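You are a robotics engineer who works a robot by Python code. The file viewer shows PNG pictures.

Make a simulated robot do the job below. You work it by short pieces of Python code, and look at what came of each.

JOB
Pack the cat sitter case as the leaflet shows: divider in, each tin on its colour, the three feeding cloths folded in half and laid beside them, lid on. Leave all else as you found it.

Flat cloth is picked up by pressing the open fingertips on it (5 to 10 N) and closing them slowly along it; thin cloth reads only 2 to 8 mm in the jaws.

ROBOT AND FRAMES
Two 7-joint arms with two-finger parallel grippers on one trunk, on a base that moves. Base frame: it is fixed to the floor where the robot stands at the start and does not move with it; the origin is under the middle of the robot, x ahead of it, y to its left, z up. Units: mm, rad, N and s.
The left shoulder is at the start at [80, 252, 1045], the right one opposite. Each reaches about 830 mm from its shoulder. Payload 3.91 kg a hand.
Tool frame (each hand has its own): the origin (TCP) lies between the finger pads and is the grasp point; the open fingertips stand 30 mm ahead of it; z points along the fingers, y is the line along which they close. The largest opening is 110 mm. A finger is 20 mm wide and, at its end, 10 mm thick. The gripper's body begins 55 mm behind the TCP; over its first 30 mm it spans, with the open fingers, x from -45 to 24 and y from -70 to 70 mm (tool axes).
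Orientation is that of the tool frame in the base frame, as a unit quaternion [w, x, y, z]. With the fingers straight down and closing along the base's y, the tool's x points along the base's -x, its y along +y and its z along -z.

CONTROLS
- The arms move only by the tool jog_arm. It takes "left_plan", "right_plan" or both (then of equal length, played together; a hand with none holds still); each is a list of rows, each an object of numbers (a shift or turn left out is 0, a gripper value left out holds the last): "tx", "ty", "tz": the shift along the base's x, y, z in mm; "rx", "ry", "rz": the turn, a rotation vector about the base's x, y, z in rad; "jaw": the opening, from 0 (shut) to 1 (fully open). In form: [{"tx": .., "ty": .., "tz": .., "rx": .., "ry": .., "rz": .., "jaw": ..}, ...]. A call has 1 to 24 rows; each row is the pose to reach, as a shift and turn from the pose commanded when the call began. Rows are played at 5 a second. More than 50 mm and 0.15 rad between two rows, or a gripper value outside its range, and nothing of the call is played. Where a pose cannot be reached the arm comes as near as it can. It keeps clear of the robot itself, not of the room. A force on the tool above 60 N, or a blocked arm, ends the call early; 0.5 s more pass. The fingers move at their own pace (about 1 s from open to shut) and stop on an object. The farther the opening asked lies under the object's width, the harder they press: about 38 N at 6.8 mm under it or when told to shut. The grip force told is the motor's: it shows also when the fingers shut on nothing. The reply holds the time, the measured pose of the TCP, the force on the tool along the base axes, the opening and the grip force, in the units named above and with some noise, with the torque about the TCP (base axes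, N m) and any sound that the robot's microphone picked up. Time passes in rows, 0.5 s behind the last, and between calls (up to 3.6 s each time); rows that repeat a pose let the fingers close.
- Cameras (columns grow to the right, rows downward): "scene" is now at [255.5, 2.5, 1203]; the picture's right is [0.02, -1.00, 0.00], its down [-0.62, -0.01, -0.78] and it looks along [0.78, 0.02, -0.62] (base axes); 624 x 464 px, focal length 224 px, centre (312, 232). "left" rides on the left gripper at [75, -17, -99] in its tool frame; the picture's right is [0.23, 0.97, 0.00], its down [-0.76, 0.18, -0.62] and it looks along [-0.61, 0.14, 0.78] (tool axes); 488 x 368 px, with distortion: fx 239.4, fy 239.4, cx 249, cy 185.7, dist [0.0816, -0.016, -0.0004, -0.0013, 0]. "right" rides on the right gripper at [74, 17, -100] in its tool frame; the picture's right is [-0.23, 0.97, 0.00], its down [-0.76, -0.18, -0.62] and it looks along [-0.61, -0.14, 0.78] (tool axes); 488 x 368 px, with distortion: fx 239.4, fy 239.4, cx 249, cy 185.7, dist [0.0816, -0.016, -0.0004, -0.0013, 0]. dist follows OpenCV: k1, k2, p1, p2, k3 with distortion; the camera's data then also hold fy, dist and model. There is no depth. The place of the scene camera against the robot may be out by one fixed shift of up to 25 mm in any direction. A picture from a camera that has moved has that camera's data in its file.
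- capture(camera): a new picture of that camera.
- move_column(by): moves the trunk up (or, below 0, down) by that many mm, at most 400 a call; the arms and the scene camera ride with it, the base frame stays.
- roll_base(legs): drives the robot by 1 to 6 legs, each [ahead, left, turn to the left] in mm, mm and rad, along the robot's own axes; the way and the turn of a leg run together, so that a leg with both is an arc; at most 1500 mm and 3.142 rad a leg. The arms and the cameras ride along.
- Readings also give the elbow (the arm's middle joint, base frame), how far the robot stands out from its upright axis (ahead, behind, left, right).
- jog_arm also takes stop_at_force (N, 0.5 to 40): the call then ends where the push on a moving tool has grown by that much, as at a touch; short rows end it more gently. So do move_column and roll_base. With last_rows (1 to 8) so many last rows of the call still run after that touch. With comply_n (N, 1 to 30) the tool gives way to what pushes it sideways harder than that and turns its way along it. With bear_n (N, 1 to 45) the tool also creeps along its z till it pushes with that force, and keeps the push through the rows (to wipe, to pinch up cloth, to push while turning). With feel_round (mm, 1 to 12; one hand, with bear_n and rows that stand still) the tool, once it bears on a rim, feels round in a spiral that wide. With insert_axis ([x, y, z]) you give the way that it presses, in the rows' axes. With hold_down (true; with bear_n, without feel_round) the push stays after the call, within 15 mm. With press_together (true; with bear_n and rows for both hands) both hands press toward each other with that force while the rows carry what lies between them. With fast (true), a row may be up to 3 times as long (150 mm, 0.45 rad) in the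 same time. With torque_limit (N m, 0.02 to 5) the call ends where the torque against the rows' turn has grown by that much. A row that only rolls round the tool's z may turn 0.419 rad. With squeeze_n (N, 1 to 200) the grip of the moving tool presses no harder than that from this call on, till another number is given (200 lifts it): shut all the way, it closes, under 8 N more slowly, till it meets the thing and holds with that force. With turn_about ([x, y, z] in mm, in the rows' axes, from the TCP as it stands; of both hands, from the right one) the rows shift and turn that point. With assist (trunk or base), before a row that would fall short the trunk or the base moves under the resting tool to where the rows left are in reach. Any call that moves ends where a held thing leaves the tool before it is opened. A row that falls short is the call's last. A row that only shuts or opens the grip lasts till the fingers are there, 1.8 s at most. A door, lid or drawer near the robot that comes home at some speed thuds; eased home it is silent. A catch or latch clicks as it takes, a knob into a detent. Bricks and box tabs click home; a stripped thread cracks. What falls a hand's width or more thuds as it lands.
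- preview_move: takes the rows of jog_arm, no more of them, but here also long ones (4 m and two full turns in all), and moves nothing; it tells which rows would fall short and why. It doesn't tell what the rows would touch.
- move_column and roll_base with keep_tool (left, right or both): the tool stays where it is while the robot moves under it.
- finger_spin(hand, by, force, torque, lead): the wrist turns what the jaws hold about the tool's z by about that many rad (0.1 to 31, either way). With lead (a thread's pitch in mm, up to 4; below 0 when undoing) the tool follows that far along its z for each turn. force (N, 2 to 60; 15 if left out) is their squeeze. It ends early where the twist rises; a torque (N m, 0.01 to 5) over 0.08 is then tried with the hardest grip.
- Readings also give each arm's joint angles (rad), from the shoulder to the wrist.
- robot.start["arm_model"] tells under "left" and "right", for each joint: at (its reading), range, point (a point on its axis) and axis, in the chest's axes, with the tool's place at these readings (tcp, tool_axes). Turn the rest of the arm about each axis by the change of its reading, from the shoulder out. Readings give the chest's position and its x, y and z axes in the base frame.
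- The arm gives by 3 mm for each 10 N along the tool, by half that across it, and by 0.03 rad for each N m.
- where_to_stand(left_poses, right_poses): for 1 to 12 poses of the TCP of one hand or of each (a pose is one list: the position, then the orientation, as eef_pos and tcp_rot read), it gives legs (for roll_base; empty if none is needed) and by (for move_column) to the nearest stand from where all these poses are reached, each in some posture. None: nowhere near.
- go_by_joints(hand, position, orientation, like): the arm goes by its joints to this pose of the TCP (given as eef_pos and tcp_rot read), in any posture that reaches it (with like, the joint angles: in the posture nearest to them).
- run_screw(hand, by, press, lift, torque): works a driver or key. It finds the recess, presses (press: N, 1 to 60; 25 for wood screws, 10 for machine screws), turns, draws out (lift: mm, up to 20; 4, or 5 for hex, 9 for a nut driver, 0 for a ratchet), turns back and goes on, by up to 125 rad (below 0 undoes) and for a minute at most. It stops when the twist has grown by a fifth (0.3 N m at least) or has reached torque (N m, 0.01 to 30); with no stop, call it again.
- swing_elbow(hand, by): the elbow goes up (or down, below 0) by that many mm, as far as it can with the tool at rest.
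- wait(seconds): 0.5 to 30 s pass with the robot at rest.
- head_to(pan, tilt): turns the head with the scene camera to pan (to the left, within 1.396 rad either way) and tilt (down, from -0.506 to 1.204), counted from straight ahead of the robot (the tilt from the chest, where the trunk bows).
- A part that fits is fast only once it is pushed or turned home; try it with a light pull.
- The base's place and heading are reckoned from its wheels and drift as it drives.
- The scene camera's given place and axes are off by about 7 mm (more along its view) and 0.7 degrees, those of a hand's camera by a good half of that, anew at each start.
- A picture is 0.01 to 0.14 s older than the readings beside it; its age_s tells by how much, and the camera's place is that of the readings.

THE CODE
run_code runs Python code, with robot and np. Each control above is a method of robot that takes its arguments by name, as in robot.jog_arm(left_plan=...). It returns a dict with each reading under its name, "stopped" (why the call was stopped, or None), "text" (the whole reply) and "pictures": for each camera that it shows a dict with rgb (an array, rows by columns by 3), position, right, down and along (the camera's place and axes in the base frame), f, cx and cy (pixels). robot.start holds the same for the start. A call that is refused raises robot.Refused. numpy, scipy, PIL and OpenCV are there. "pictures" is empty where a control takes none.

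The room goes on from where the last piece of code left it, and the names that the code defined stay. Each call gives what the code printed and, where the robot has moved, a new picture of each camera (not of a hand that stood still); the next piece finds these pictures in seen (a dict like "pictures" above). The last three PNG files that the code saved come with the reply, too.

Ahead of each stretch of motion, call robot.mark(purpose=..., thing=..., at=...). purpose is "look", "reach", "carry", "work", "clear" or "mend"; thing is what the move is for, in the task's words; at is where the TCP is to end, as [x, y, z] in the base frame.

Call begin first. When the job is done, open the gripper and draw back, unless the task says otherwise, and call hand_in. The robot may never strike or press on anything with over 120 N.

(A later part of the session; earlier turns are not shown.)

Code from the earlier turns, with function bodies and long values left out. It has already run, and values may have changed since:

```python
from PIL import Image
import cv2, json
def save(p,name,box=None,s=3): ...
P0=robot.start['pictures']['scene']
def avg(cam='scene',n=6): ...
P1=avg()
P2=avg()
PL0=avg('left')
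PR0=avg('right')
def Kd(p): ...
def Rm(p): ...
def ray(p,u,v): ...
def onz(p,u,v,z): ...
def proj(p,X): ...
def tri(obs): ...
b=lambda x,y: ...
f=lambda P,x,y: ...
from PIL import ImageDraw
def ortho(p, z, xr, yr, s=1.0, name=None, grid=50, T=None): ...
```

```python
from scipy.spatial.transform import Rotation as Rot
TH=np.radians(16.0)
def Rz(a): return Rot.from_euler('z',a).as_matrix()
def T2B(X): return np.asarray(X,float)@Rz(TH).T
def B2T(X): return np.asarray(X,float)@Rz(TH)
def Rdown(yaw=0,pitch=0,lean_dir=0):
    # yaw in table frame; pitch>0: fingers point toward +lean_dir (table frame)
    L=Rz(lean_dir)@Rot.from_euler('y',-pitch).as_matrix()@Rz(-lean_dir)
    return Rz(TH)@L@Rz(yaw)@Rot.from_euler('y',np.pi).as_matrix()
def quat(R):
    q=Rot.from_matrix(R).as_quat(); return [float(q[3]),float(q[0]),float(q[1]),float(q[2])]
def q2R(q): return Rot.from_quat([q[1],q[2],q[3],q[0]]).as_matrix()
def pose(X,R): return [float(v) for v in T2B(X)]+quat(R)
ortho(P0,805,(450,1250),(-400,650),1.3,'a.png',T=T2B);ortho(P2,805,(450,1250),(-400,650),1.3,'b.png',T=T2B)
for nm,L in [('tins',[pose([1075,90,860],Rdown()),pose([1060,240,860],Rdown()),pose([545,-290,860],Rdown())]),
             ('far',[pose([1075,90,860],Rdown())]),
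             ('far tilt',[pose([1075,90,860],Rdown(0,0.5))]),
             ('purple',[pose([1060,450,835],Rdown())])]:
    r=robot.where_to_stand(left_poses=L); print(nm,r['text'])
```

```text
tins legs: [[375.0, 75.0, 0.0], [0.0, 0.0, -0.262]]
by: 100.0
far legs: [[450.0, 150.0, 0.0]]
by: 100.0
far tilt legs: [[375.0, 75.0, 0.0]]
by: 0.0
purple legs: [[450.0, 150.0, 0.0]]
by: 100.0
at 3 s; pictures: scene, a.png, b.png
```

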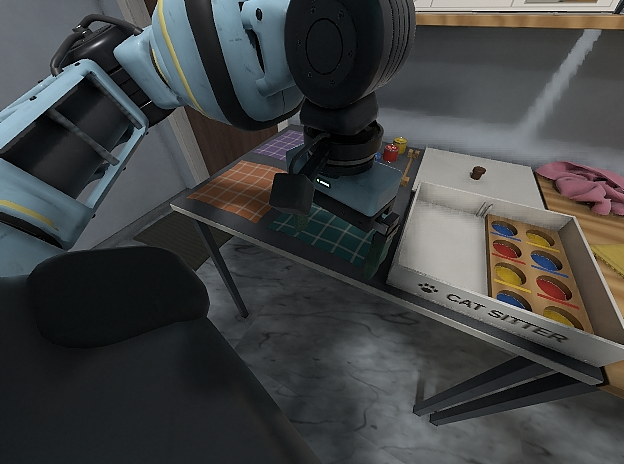

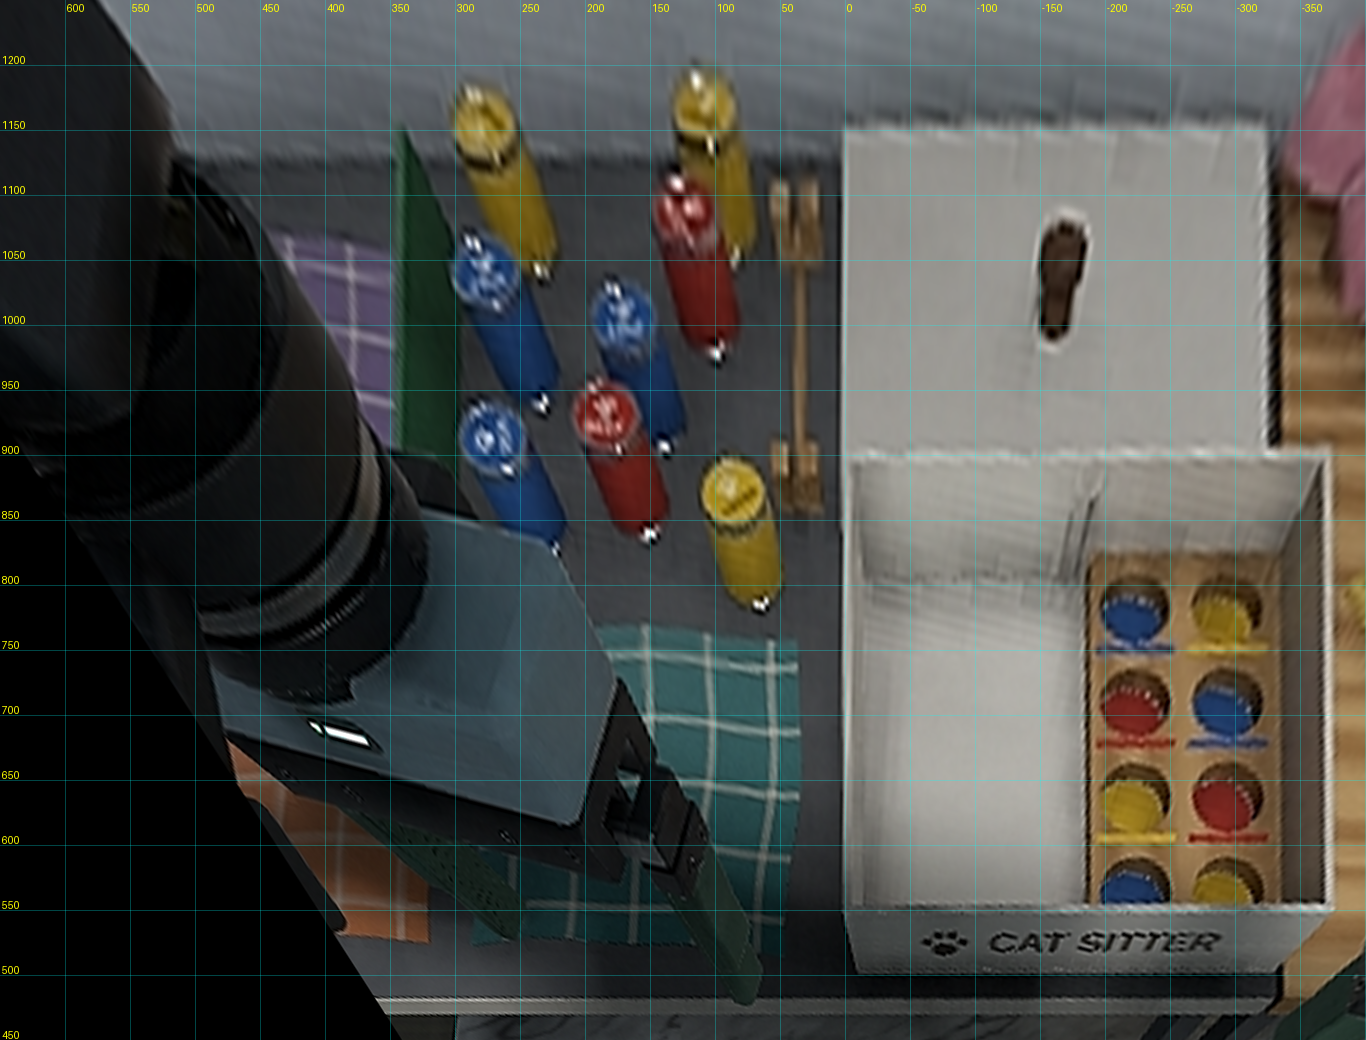

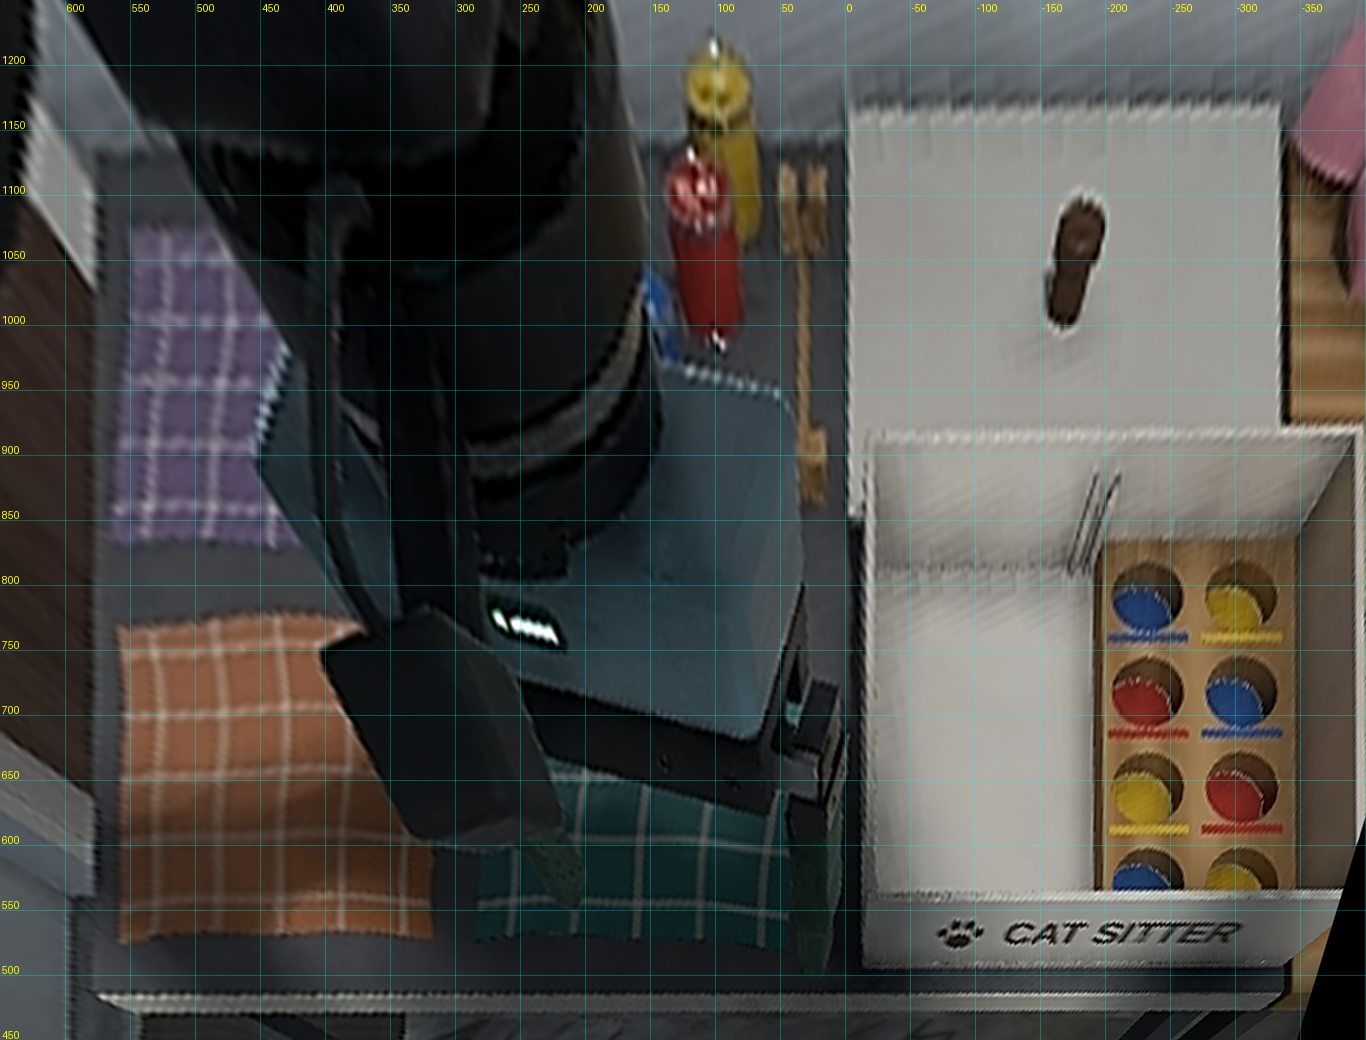

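```python
def stand(L=None,R=None):
    kw={}
    if L: kw['left_poses']=L
    if R: kw['right_poses']=R
    r=robot.where_to_stand(**kw); 
    if r.get('legs') is None: return r['text']
    x,y,h=cur['robot x, y, heading']
    for l in r['legs']:
        hm=h+l[2]/2
        x+=l[0]*np.cos(hm)-l[1]*np.sin(hm); y+=l[0]*np.sin(hm)+l[1]*np.cos(hm); h+=l[2]
    return B2T([x,y,0])[:2].round(),round(h-TH,2),r['by']
cur=robot.start
for a in (900,1000,1100,1150,1200,1300,1400):
    print(a,stand([pose([a,100,860],Rdown())]))
for a in (900,1000,1100,1150,1200,1300,1400):
    print(a,stand([pose([a,300,860],Rdown())],[pose([a,-100,860],Rdown())]))
```

```text
900 (array([286., -81.]), np.float64(-0.28), 0.0)
1000 (array([379., -29.]), np.float64(-0.28), 0.0)
1100 (array([471.,  22.]), np.float64(-0.54), 100.0)
1150 (array([471.,  22.]), np.float64(-0.54), 100.0)
1200 (array([471.,  22.]), np.float64(-0.54), 100.0)
1300 (array([841., 775.]), np.float64(-1.85), -100.0)
1400 legs: None
by: None
900 (array([399.,  43.]), np.float64(-0.28), 0.0)
1000 (array([420., 115.]), np.float64(-0.02), 0.0)
1100 (array([512., 167.]), np.float64(-0.28), 100.0)
1150 legs: None
by: None
1200 legs: None
by: None
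1300 legs: None
by: None
1400 legs: None
by: None
at 3 s; pictures: scene
```

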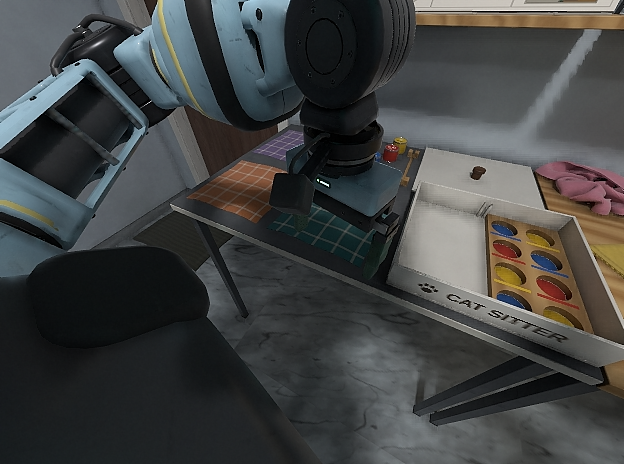

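```python
save(P1,'a.png',(230,220,430,300),7)
save(P0,'b.png',(90,10,330,110),6)
save(P2,'c.png',(400,0,624,60),6)
```

```text
at 3 s; pictures: a.png, b.png, c.png
```

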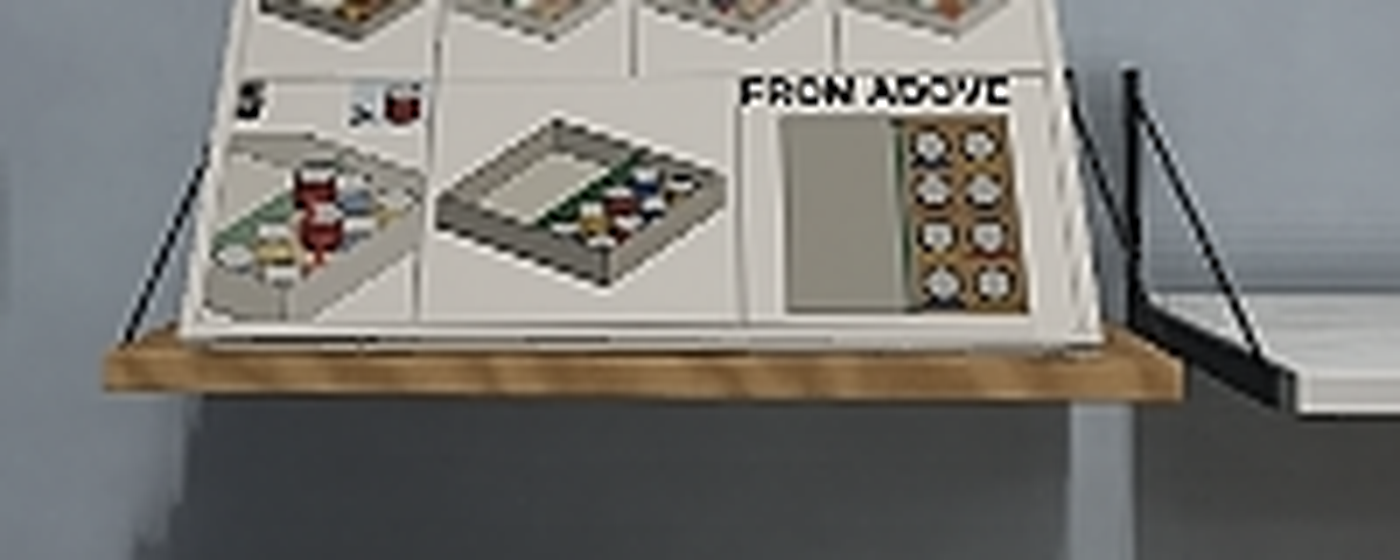

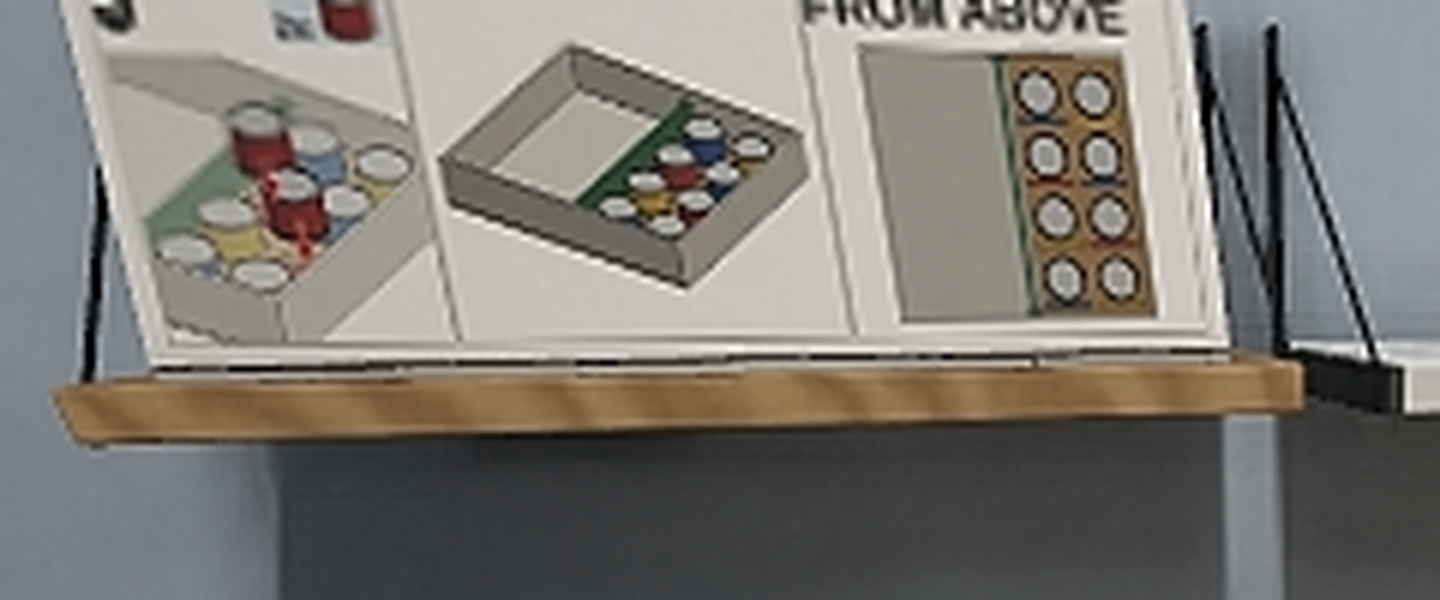

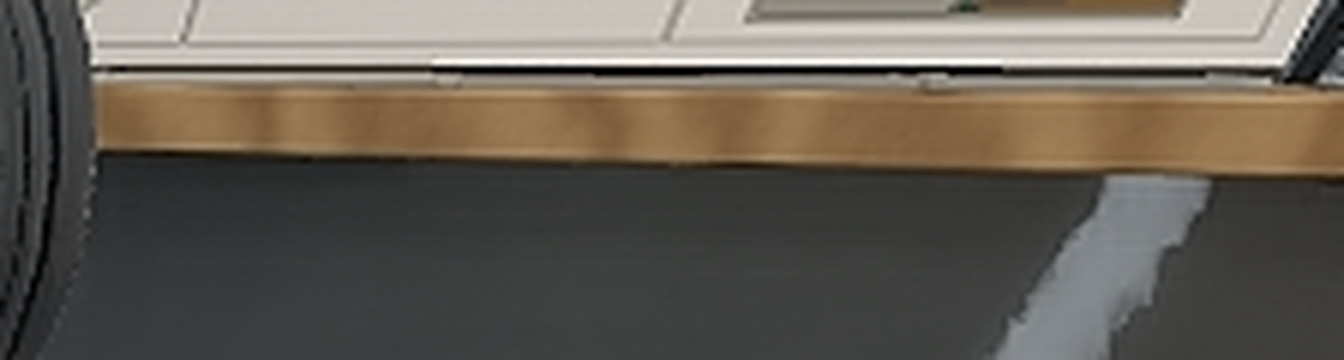

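```python
def px(P,box,s): return lambda x,y:(P,x/s+box[0]-.5,y/s+box[1]-.5)
A=px(P1,(230,220),7);B=px(P0,(90,10),6);C=px(P2,(400,0),6)
for nm,o in [('shelf fl bot',[A(105,389),B(78,445)]),('shelf fr bot',[A(1183,401),B(1302,410)]),('white fl bot',[A(1297,412),B(1403,412)]),('bracket top',[A(1132,70),B(1272,27)]),
   ('leaf bl',[A(788,312),B(904,321),C(746,21)]),('leaf br',[A(1030,312),B(1160,316),C(1178,17)])]:
    X,e=tri(o);print(nm,B2T(X).round(),e)
AM=robot.start['arm_model']
def fk(hand,q,pts=False):
    m=AM[hand]; R=np.eye(3); t=np.zeros(3); P=[];Ax=[]
    for i in range(7):
        ax=np.array(m['axis'][i]);ax/=np.linalg.norm(ax); p=np.array(m['point'][i])
        P.append(R@p+t);Ax.append(R@ax)
        Ri=Rot.from_rotvec(ax*(q[i]-m['at'][i])).as_matrix()
        t=t+R@(p-Ri@p); R=R@Ri
    X=R@np.array(m['tcp'])+t; Rt=R@np.array(m['tool_axes']).T
    return (X,Rt,np.array(P),np.array(Ax)) if pts else (X,Rt)
X,Rt,P,Ax=fk('left',cur['left_joint angles'],True)
Rc=np.array(cur['chest axes']).T; pc=np.array(cur['chest position'])
print(Rc@X+pc,(Rc@Rt).round(2),(P@Rc.T+pc).round())
```

```text
shelf fl bot [ 925.  223. 1153.] [1.9, 1.9]
shelf fr bot [ 915. -231. 1156.] [1.7, 1.7]
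white fl bot [ 900. -271. 1156.] [1.3, 1.3]
bracket top [1118. -267. 1293.] [1.3, 1.3]
leaf bl [ 942.  -73. 1187.] [1.3, 1.7, 1.4]
leaf br [ 943. -176. 1188.] [0.9, 1.6, 1.3]
[386.14567524 193.74293255 963.05999457] [[-1.   -0.   -0.  ]
 [-0.    1.    0.01]
 [ 0.    0.01 -1.  ]] [[  80.  182. 1045.]
 [  80.  252. 1045.]
 [ 142.  329. 1061.]
 [ 309.  487. 1106.]
 [ 353.  397. 1128.]
 [ 386.  192. 1153.]
 [ 386.  193. 1098.]]
at 3 s; pictures: none, as the robot has not moved
```

```python
from scipy.optimize import least_squares
def chest(r): return np.array(r['chest position'],float),np.array(r['chest axes'],float).T
def overlay(p,pts,name,s=2,box=None,rad=2,col=(255,0,255),lines=None):
    im=Image.fromarray(np.clip(np.asarray(p['rgb']),0,255).astype(np.uint8))
    if box is None: box=(0,0,im.width,im.height)
    im=im.crop(box); im=im.resize((int(im.width*s),int(im.height*s)),Image.BICUBIC)
    d=ImageDraw.Draw(im)
    if pts is not None and len(pts):
        for u,v in proj(p,pts):
            x=(u+.5-box[0])*s;y=(v+.5-box[1])*s
            d.ellipse([x-rad,y-rad,x+rad,y+rad],fill=col)
    for L in (lines or []):
        uv=proj(p,L)
        if (uv<-5000).any(): continue
        d.line([((u+.5-box[0])*s,(v+.5-box[1])*s) for u,v in uv],fill=col,width=1)
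    im.save(name)
def circ(c,n,r,N=40):
    n=np.array(n,float);n/=np.linalg.norm(n);u=np.cross(n,[.3,.5,.81]);u/=np.linalg.norm(u);v=np.cross(n,u)
    t=np.linspace(0,2*np.pi,N);return np.array(c)+r*(np.outer(np.cos(t),u)+np.outer(np.sin(t),v))
Pw=P@Rc.T+pc;Aw=Ax@Rc.T
L=[circ(Pw[5]+Aw[5]*k,Aw[5],35) for k in (-45,45)]+[circ(Pw[5]+(Pw[4]-Pw[5])*k,Aw[4],55) for k in (0.4,0.8)]
Xl=np.array(cur['left_eef_pos']);Rl=q2R(cur['left_tcp_rot']);Xr=np.array(cur['right_eef_pos']);Rr=q2R(cur['right_tcp_rot'])
def fingers(X,R,w):
    out=[]
    for sg in (-1,1):
        y=sg*w/2
        out.append(X+np.array([[-10,y,-20],[-10,y,30],[10,y,30],[10,y,-20]])@R.T)
        out.append(X+np.array([[-10,y,30],[-10,y+sg*10,30],[10,y+sg*10,30],[10,y,30]])@R.T)
    return out
overlay(P1,Pw,'a.png',lines=L)
overlay(P0,None,'b.png',s=3,box=(0,200,624,400),lines=fingers(Xl,Rl,110)+fingers(Xr,Rr,110))
overlay(PR0,None,'c.png',s=3,lines=fingers(Xr,Rr,110))
```

```text
at 3 s; pictures: a.png, b.png, c.png
```

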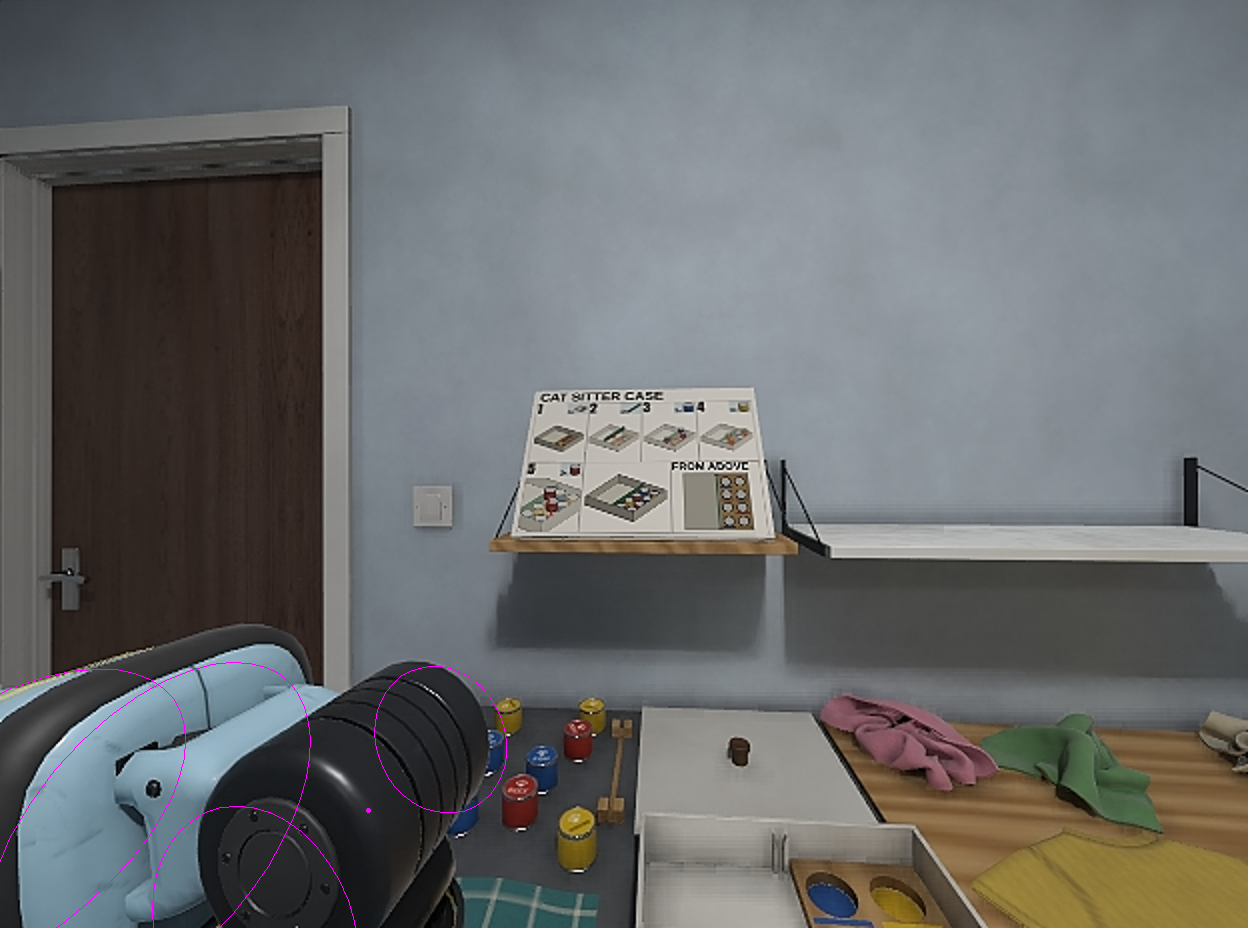

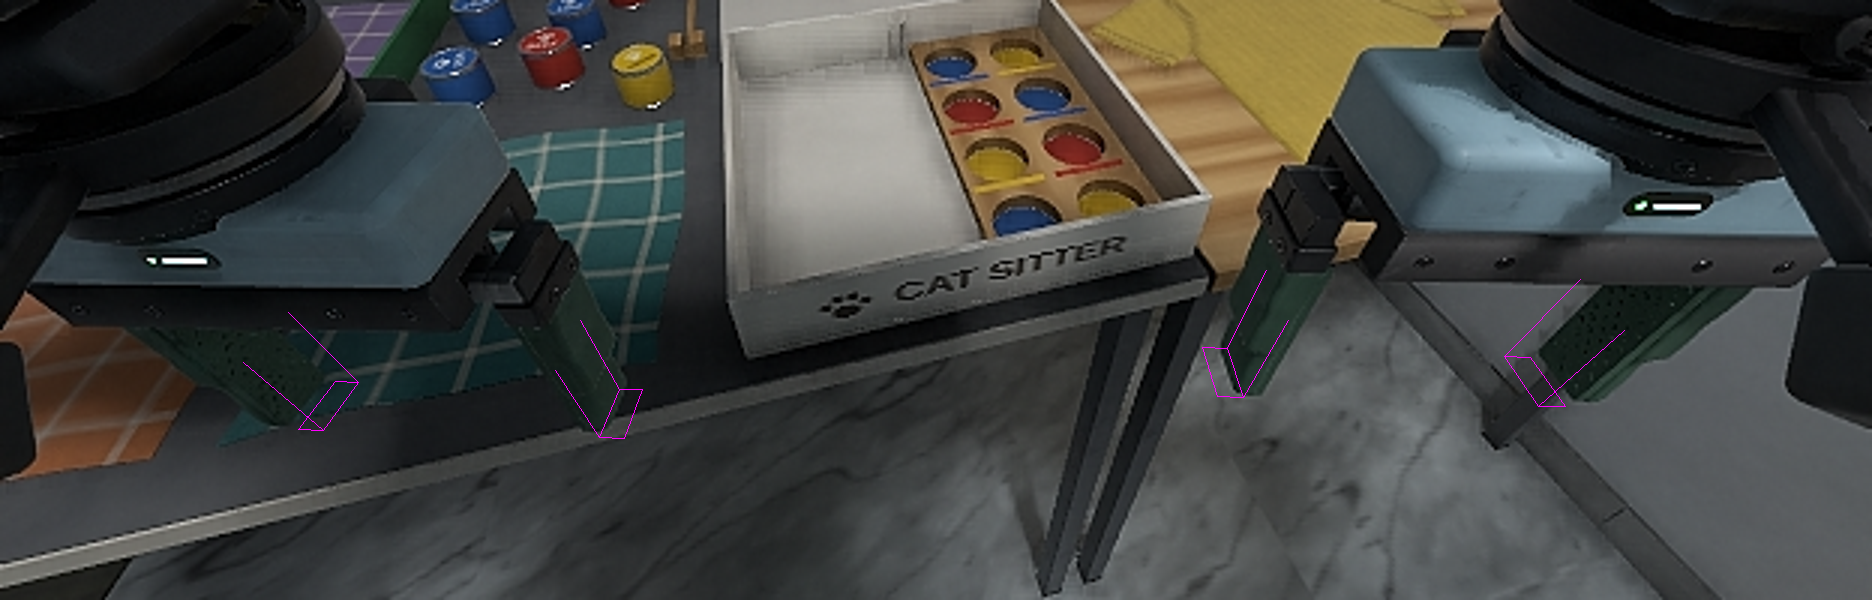

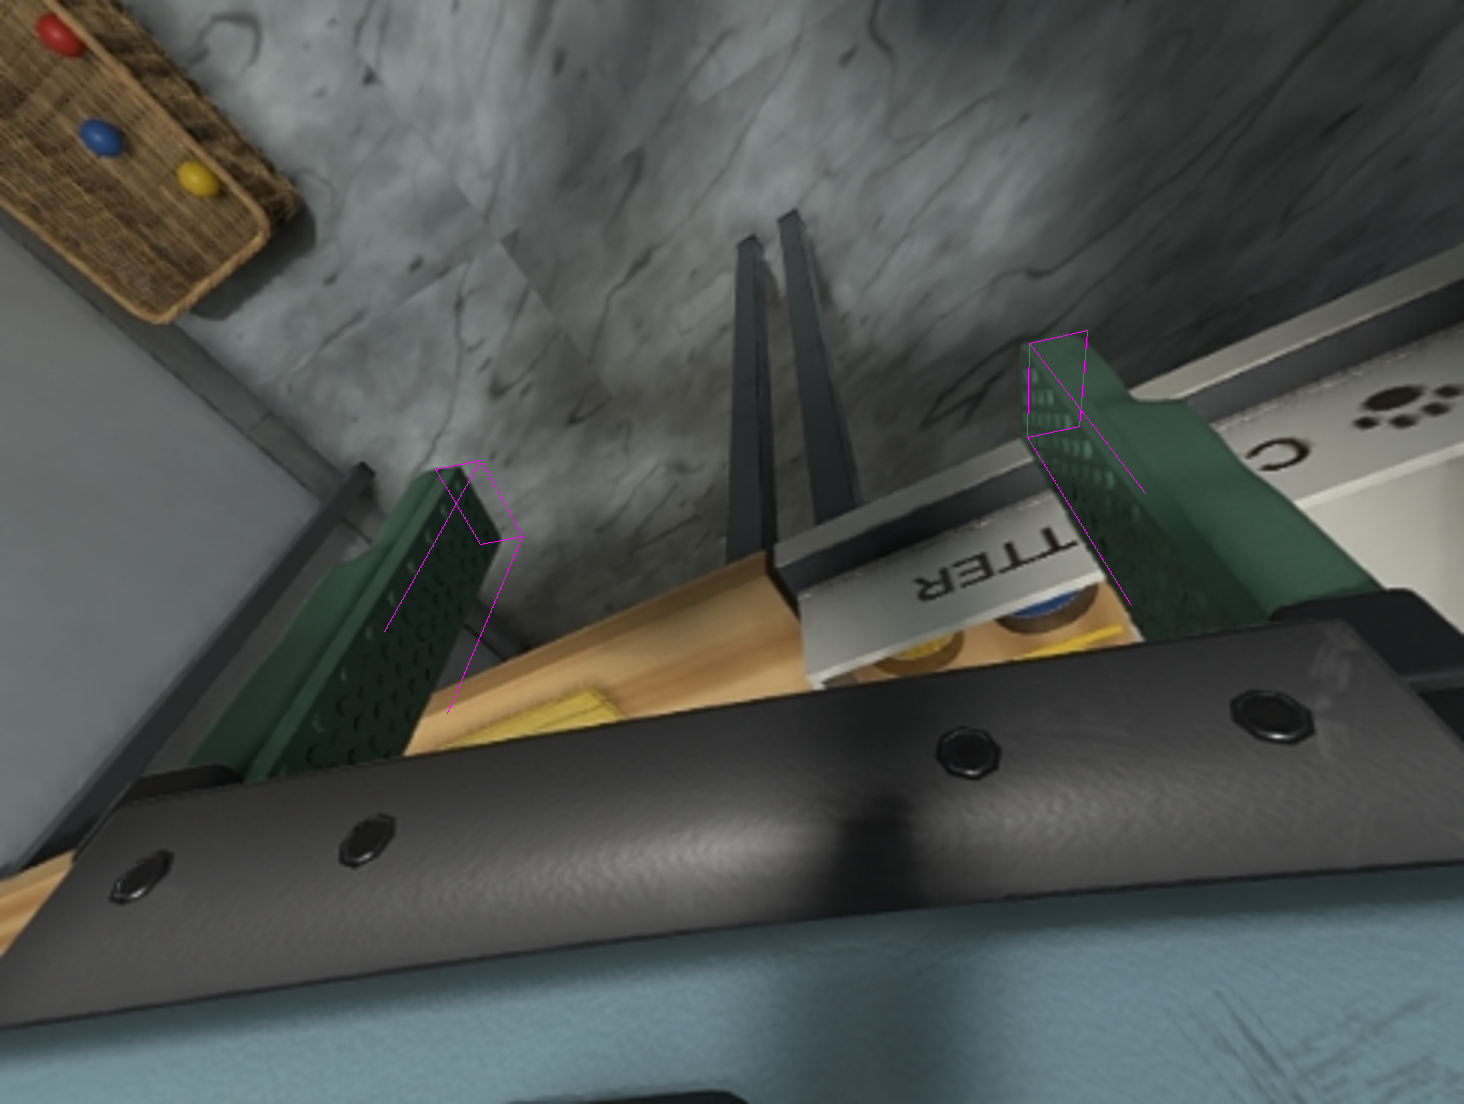

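```python
from scipy.spatial.transform import Slerp
def row(X0,R0,X,R,jaw=None):
    d=np.array(X)-X0; rv=Rot.from_matrix(R@R0.T).as_rotvec()
    o=dict(tx=float(d[0]),ty=float(d[1]),tz=float(d[2]),rx=float(rv[0]),ry=float(rv[1]),rz=float(rv[2]))
    if jaw is not None:o['jaw']=float(jaw)
    return o
def prev_at(hand,standT,poses):
    # poses: (Xtable,Rbase); as if robot stood at standT=(a,b,head rel table)
    x,y,h=cur['robot x, y, heading']
    S=T2B([standT[0],standT[1],0]); dR=Rz(h-(standT[2]+TH))
    X0=np.array(cur[hand+'_eef_pos']);R0=q2R(cur[hand+'_tcp_rot'])
    rows=[row(X0,R0,dR@(T2B(X)-S)+np.array([x,y,0]),dR@R) for X,R in poses]
    try: return robot.preview_move(**{hand+'_plan':rows})['text']
    except robot.Refused as e: return 'REF '+str(e)
def Rcam(lean,d=0,yaw=None):  # camera-away hand; leans toward table direction d
    return Rdown((d if yaw is None else yaw)-np.pi,lean,d)
seq=[([650,200,980],Rdown(-1.6)),([800,280,950],Rcam(0.4,0,0.2)),([920,300,850],Rcam(0.4)),([920,300,930],Rcam(0.4)),([655,-175,930],Rcam(0.4)),([655,-175,850],Rcam(0.4)),
([655,-175,930],Rcam(0.6)),([1062,238,845],Rcam(0.65)),([1072,90,845],Rcam(0.65)),([800,0,920],Rcam(0.65,-.4)),([545,-285,920],Rcam(0.65,-0.78)),([545,-285,850],Rcam(0.65,-0.78)),([545,-215,850],Rcam(0.65,-0.78)),([765,-285,850],Rcam(0.65,-0.78))]
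for st in [(260,-30,-0.28),(250,0,-0.45),(220,-40,-0.4)]:
    print(st,prev_at('left',st,seq))
```

```text
(260, -30, -0.28) left hand would fall short: row 10, 11, 12, 13, 14 (row 10: joint 6, 7 at its end (1 is at the shoulder); short by 33.0 mm and 0.646 rad; another posture of the arm reaches the last pose; with assist the robot looks for a place from which the rows are in reach)
(250, 0, -0.45) left hand would fall short: row 1, 11, 12, 13, 14 (row 1: joint 4 at its end (1 is at the shoulder); short by 34.0 mm and 0.192 rad; another posture of the arm reaches the last pose; with assist the robot looks for a place from which the rows are in reach)
(220, -40, -0.4) left hand would fall short: row 11, 12, 13, 14 (row 11: joint 6, 7 at its end (1 is at the shoulder); short by 76.0 mm and 1.169 rad; another posture of the arm reaches the last pose; with assist the robot looks for a place from which the rows are in reach)
at 3 s; pictures: scene
```

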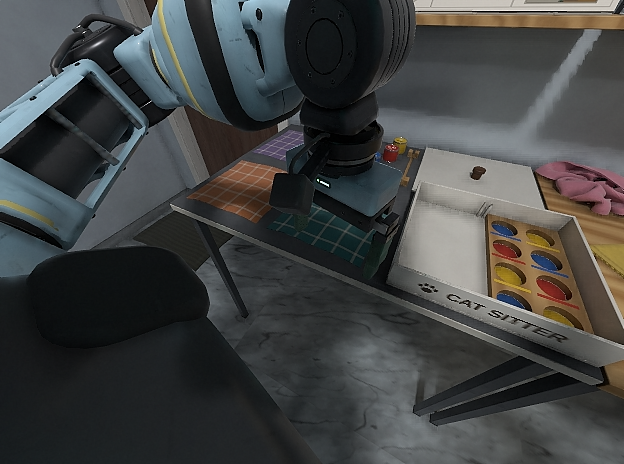

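```python
def ik(hand,Xc,Rc_,q0,w=None,it=60,limits=True):
    q=np.array(q0,float); lo,hi=np.array(AM[hand]['range']).T
    for k in range(it):
        X,R,P,Ax=fk(hand,q,True)
        e=np.r_[(Xc-X)/300,Rot.from_matrix(Rc_@R.T).as_rotvec()]
        if np.linalg.norm(e)<1e-4: break
        J=np.vstack([np.cross(Ax,X-P).T/300,Ax.T])
        dq=J.T@np.linalg.solve(J@J.T+1e-3*np.eye(6),e)
        m=np.abs(dq).max()
        q=q+dq*min(1,0.3/m)
        if limits:q=np.clip(q,lo,hi)
    return q,np.linalg.norm(e)
def tochest(X,R,standT,ch=None):
    # X table frame, R base frame, robot standing at standT
    pc0,Rc0=ch if ch else CH0
    S=T2B([standT[0],standT[1],0]);Rh=Rz(standT[2]+TH)
    pcw=S+Rh@pc0; Rcw=Rh@Rc0
    return Rcw.T@(T2B(X)-pcw),Rcw.T@R,pcw,Rcw
def chlocal(r):
    x,y,h=r['robot x, y, heading'];pc,Rc=chest(r)
    return Rz(-h)@(pc-[x,y,0]),Rz(-h)@Rc
CH0=chlocal(cur)
def simseq(hand,st,seq,q0,ch=None):
    q=np.array(q0)
    for X,R in seq:
        Xc,Rc_,pcw,Rcw=tochest(X,R,st,ch)
        q,e=ik(hand,Xc,Rc_,q,limits=False)
        P=fk(hand,q,True)[2]
        print(X,q.round(2),'e%.3f'%e,'elb',B2T(pcw+Rcw@P[3]).round(),'wr',B2T(pcw+Rcw@P[5]).round())
    return q
np.set_printoptions(suppress=True,linewidth=200)
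simseq('left',(240,-40,-0.3),seq,cur['left_joint angles'])
```

```text
[650, 200, 980] [ 2.37  1.47 -1.29  2.41  1.97 -1.88 -0.3 ] e0.000 elb [ 547.  472. 1066.] wr [ 650.  200. 1170.]
[800, 280, 950] [ 2.24  1.6  -1.39  2.15  1.42 -1.53 -2.1 ] e0.000 elb [ 511.  489. 1052.] wr [ 726.  280. 1125.]
[920, 300, 850] [ 2.08  1.37 -1.55  1.69  1.31 -1.21 -2.47] e0.000 elb [ 579.  454. 1039.] wr [ 846.  300. 1025.]
[920, 300, 930] [ 2.21  1.36 -1.46  1.68  1.37 -1.41 -2.52] e0.000 elb [ 582.  451. 1054.] wr [ 846.  300. 1105.]
[655, -175, 930] [ 2.26  0.17 -1.48  1.98  1.36 -1.83 -1.07] e0.000 elb [ 717.  101. 1084.] wr [ 581. -175. 1105.]
[655, -175, 850] [ 2.14  0.17 -1.62  2.    1.2  -1.74 -1.03] e0.000 elb [ 719.  101. 1040.] wr [ 581. -175. 1025.]
[655, -175, 930] [ 2.31  0.12 -1.56  2.05  1.23 -1.88 -0.98] e0.000 elb [ 712.   87. 1096.] wr [ 548. -175. 1087.]
[1062, 238, 845] [ 2.17  0.99 -1.75  1.22  1.23 -0.88 -2.44] e0.000 elb [ 669.  365. 1042.] wr [947. 238. 996.]
[1072, 90, 845] [ 2.17  0.69 -1.76  1.14  1.14 -0.97 -2.2 ] e0.000 elb [ 713.  273. 1043.] wr [957.  90. 996.]
[800, 0, 920] [ 2.37  0.94 -1.73  2.26  1.06 -1.3  -1.83] e0.000 elb [ 674.  352. 1088.] wr [ 694.   45. 1071.]
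[545, -285, 920] [ 2.36 -0.12 -1.61  2.04  1.08 -1.51 -1.41] e0.000 elb [ 678.   14. 1112.] wr [ 463. -204. 1071.]
[545, -285, 850] [ 2.26 -0.15 -1.77  2.03  0.93 -1.45 -1.33] e0.000 elb [ 679.    4. 1075.] wr [ 463. -204. 1001.]
[545, -215, 850] [ 2.28 -0.01 -1.8   2.29  0.89 -1.51 -1.23] e0.000 elb [ 700.   47. 1081.] wr [ 463. -134. 1001.]
[765, -285, 850] [ 2.28  0.14 -1.84  1.65  1.04 -1.02 -1.88] e0.000 elb [ 716.   93. 1078.] wr [ 683. -204. 1001.]
at 3 s; pictures: none, as the robot has not moved
```

```python
def unwrap(rows):
    pv=np.zeros(3)
    for o in rows:
        rv=np.array([o['rx'],o['ry'],o['rz']]);n=np.linalg.norm(rv)
        if n>1e-6:
            alt=rv*(n-2*np.pi)/n
            if np.linalg.norm(alt-pv)<np.linalg.norm(rv-pv): rv=alt
        o['rx'],o['ry'],o['rz']=map(float,rv);pv=rv
    return rows
def prev_at(hand,standT,poses):
    x,y,h=cur['robot x, y, heading']
    S=T2B([standT[0],standT[1],0]); dR=Rz(h-(standT[2]+TH))
    X0=np.array(cur[hand+'_eef_pos']);R0=q2R(cur[hand+'_tcp_rot'])
    rows=unwrap([row(X0,R0,dR@(T2B(X)-S)+np.array([x,y,0]),dR@R) for X,R in poses])
    try: return robot.preview_move(**{hand+'_plan':rows})['text']
    except robot.Refused as e: return 'REF '+str(e)
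seq=[([720,200,980],Rdown(-1.6)),([800,280,950],Rcam(0.4,0,0.2)),([920,300,840],Rcam(0.4)),([920,300,930],Rcam(0.4)),([655,-175,930],Rcam(0.4)),([655,-175,840],Rcam(0.4)),
([655,-175,930],Rcam(0.6)),([1062,238,835],Rcam(0.6)),([1072,90,835],Rcam(0.6)),([800,0,920],Rcam(0.6,-.4)),([545,-285,920],Rcam(0.6,-0.78)),([545,-285,840],Rcam(0.6,-0.78)),([545,-215,840],Rcam(0.6,-0.78)),([765,-285,840],Rcam(0.6,-0.78))]
for st in [(260,-30,-0.28),(240,-40,-0.28),(220,-60,-0.28),(220,-40,-0.4)]:
    print(st,prev_at('left',st,seq))
```

```text
(260, -30, -0.28) left hand would fall short: row 11, 14 (row 11: the arm would meet the robot's body; short by 36.0 mm and 0.035 rad; another posture of the arm reaches the last pose; with assist the robot looks for a place from which the rows are in reach)
(240, -40, -0.28) every row is in reach
(220, -60, -0.28) every row is in reach
(220, -40, -0.4) every row is in reach
at 3 s; pictures: scene
```

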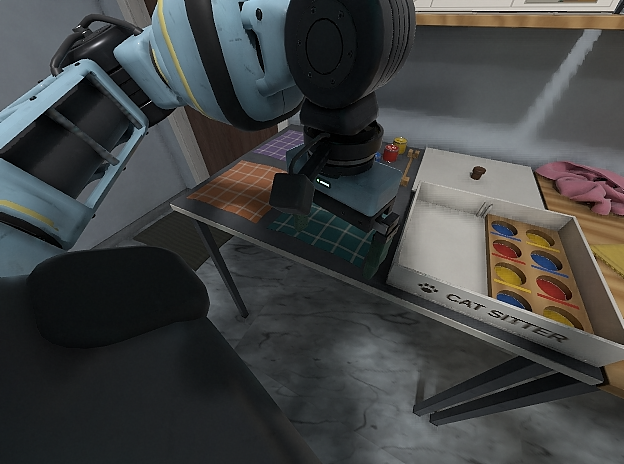

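```python
LOG=[]
def upd(r,show=True):
    global cur
    cur=r
    if show: stat()
    return r
def hp(hand,r=None):
    r=r or cur
    return B2T(r[hand+'_eef_pos']),q2R(r[hand+'_tcp_rot'])
def stat():
    r=cur
    print('t',r['t'],'stopped:',r['stopped'])
    for h in ('left','right'):
        X,R=hp(h); Rt=Rz(-TH)@R
        print(h,X.round(1),'z',Rt[:,2].round(3),'y',Rt[:,1].round(3),'F',B2T(r[h+'_contact_force']).round(1),'M',B2T(r[h+'_wrist_torque']).round(2),'w',r[h+'_gripper_width'],'ff',r[h+'_finger_force'])
        print('   q',np.round(r[h+'_joint angles'],2),'elb',B2T(r[h+'_elbow']).round())
    known=('t:','left_','right_','trunk travel','robot x','stands out','chest','head pan')
    ex=[l for l in r['text'].split('\n') if not l.startswith(known)]
    if ex: print('\n'.join(ex))
def mark(purpose,thing,X): robot.mark(purpose=purpose,thing=thing,at=[float(v) for v in T2B(X)])
def densify(X0,R0,j0,wps,v,w):
    # returns fine samples with cost s (in rows)
    Xs=[X0];Rs=[R0];Js=[j0];S=[0.]
    for wp in wps:
        X,R=np.array(wp[0],float),wp[1]
        if R is None:R=Rs[-1]
        j=wp[2] if len(wp)>2 and wp[2] is not None else Js[-1]
        vv=wp[3] if len(wp)>3 else v
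        rv=Rot.from_matrix(R@Rs[-1].T).as_rotvec()
        c=max(np.linalg.norm(X-Xs[-1])/vv,np.linalg.norm(rv)/w,0.05)
        n=max(2,int(c*20));Xa,Ra,ja,sa=Xs[-1],Rs[-1],Js[-1],S[-1]
        for k in range(1,n+1):
            u=k/n;Xs.append(Xa+(X-Xa)*u);Rs.append(Rot.from_rotvec(rv*u).as_matrix()@Ra);Js.append(ja+(j-ja)*u);S.append(sa+c*u)
    return np.array(Xs),np.array(Rs),np.array(Js),np.array(S)
JAW={'left':1.0,'right':1.0}
def sample(D,n,sm,ease):
    Xs,Rs,Js,S=D;out=[]
    # trapezoid speed profile
    t=np.linspace(0,n,n*20+1);sp=np.minimum(1,np.minimum((t+.15)/ease,(n-t+.15)/ease)) if ease>0 else np.ones_like(t)
    s=np.cumsum(sp);s=(s-s[0])/(s[-1]-s[0])*S[-1]
    for k in range(1,n+1):
        sk=s[k*20];h=min(sm,sk,S[-1]-sk)
        ss=np.linspace(sk-h,sk+h,9)
        X=np.stack([np.interp(ss,S,Xs[:,i]) for i in range(3)],1).mean(0)
        idx=np.clip(np.searchsorted(S,ss),0,len(S)-1)
        R=Rot.from_matrix(Rs[idx]).mean().as_matrix() if k<n else Rs[-1]
        out.append((X,R,float(np.interp(sk,S,Js))))
    return out
def plan(left=None,right=None,v=44,w=0.13,sm=0.8,ease=1.5,hold=0,n=None):
    D={}
    for h,wp in (('left',left),('right',right)):
        if wp: X,R=hp(h);D[h]=densify(X,R,JAW[h],wp,v,w)
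    N=n or int(np.ceil(max(d[3][-1] for d in D.values())+ease*0.9))
    PP={h:sample(d,N,sm,ease) for h,d in D.items()}
    for h in PP: PP[h]+= [PP[h][-1]]*hold
    return PP
def torows(PP,i0=0,i1=None):
    kw={}
    for h,L in PP.items():
        X0,R0=hp(h)
        kw[h+'_plan']=unwrap([row(T2B(X0),R0,T2B(X),R,np.clip(j,0,1)) for X,R,j in L[i0:i1]])
    return kw
def preview(PP):
    n=len(next(iter(PP.values())))
    idx=np.unique(np.linspace(0,n-1,min(n,24)).round().astype(int))
    Q={h:[L[i] for i in idx] for h,L in PP.items()}
    t=robot.preview_move(**torows(Q))['text'];return 'n=%d %s'%(n,t)
def run(PP,show=True,**k):
    n=len(next(iter(PP.values())));m=int(np.ceil(n/24));cuts=np.linspace(0,n,m+1).round().astype(int)
    for a,b_ in zip(cuts[:-1],cuts[1:]):
        r=robot.jog_arm(**torows(PP,a,b_),**k);upd(r,False)
        for h in PP: JAW[h]=PP[h][b_-1][2]
        if r['stopped']: break
    if show: stat()
    return r
def go(left=None,right=None,check=True,show=True,opts={},**k):
    PP=plan(left,right,**k)
    if check:
        t=preview(PP)
        if 'every row is in reach' not in t: print('NOT RUN',t); raise Exception('preview')
    return run(PP,show,**opts)
def snap(cam,n=4,tag=None):
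    p=avg(cam,n);p['cam']=cam;p['r']={k:v for k,v in cur.items() if k not in('pictures',)};p['tag']=tag;LOG.append(p);return p
mark('reach','divider',[610,60,963])
r=upd(robot.roll_base(legs=[[228,10,0]]))
print(r['robot x, y, heading'],r['stands out'])
```

```text
t 5.0 stopped: None
left [645.4  28.  963. ] z [ 0.     0.008 -1.   ] y [0.274 0.962 0.008] F [ 0.1 -0.1  0. ] M [0.01 0.01 0.  ] w 110.2 ff 0.1
   q [ 2.4   0.87 -1.47  2.25  1.88 -1.7   1.41] elb [ 651.  332. 1107.]
right [ 556.4 -320.2  985.8] z [ 0.001  0.01  -1.   ] y [0.276 0.961 0.01 ] F [ 0.2 -0.2  0. ] M [0.02 0.01 0.  ] w 110.2 ff 0.0
   q [ 2.46  0.78 -1.48  2.17 -1.21  1.69 -1.71] elb [ 406. -587. 1127.]
[227.3, 11.3, 0.002] [440.0, 310.0, 550.0, 530.0]
at 5 s; pictures: scene, right, left
```

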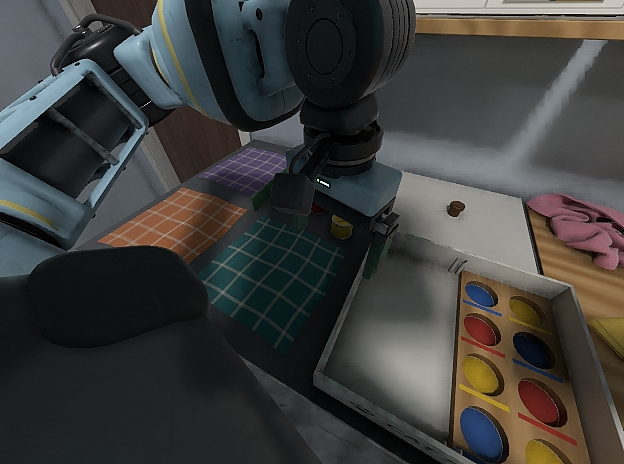

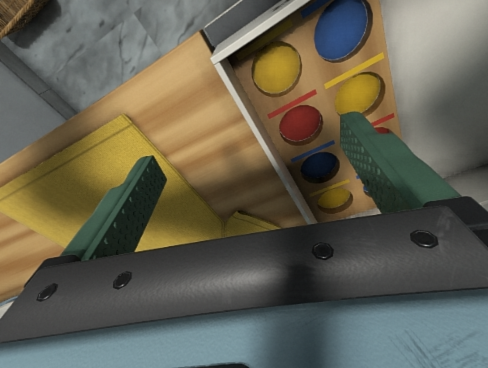

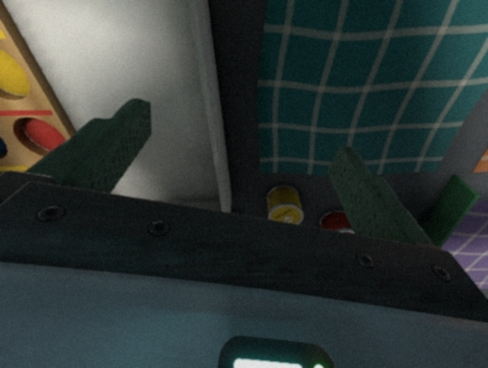

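```python
S3=snap('scene');L3=snap('left',10);R3=snap('right')
save(S3,'a.png',None,2.5)
def bright(p,g=0.7):
    q=dict(p);q['rgb']=255*(np.asarray(p['rgb'])/255.)**g;return q
save(bright(L3),'b.png',(0,0,488,270),3);save(R3,'c.png',(0,0,488,270),3)
```

```text
at 5 s; pictures: a.png, b.png, c.png
```

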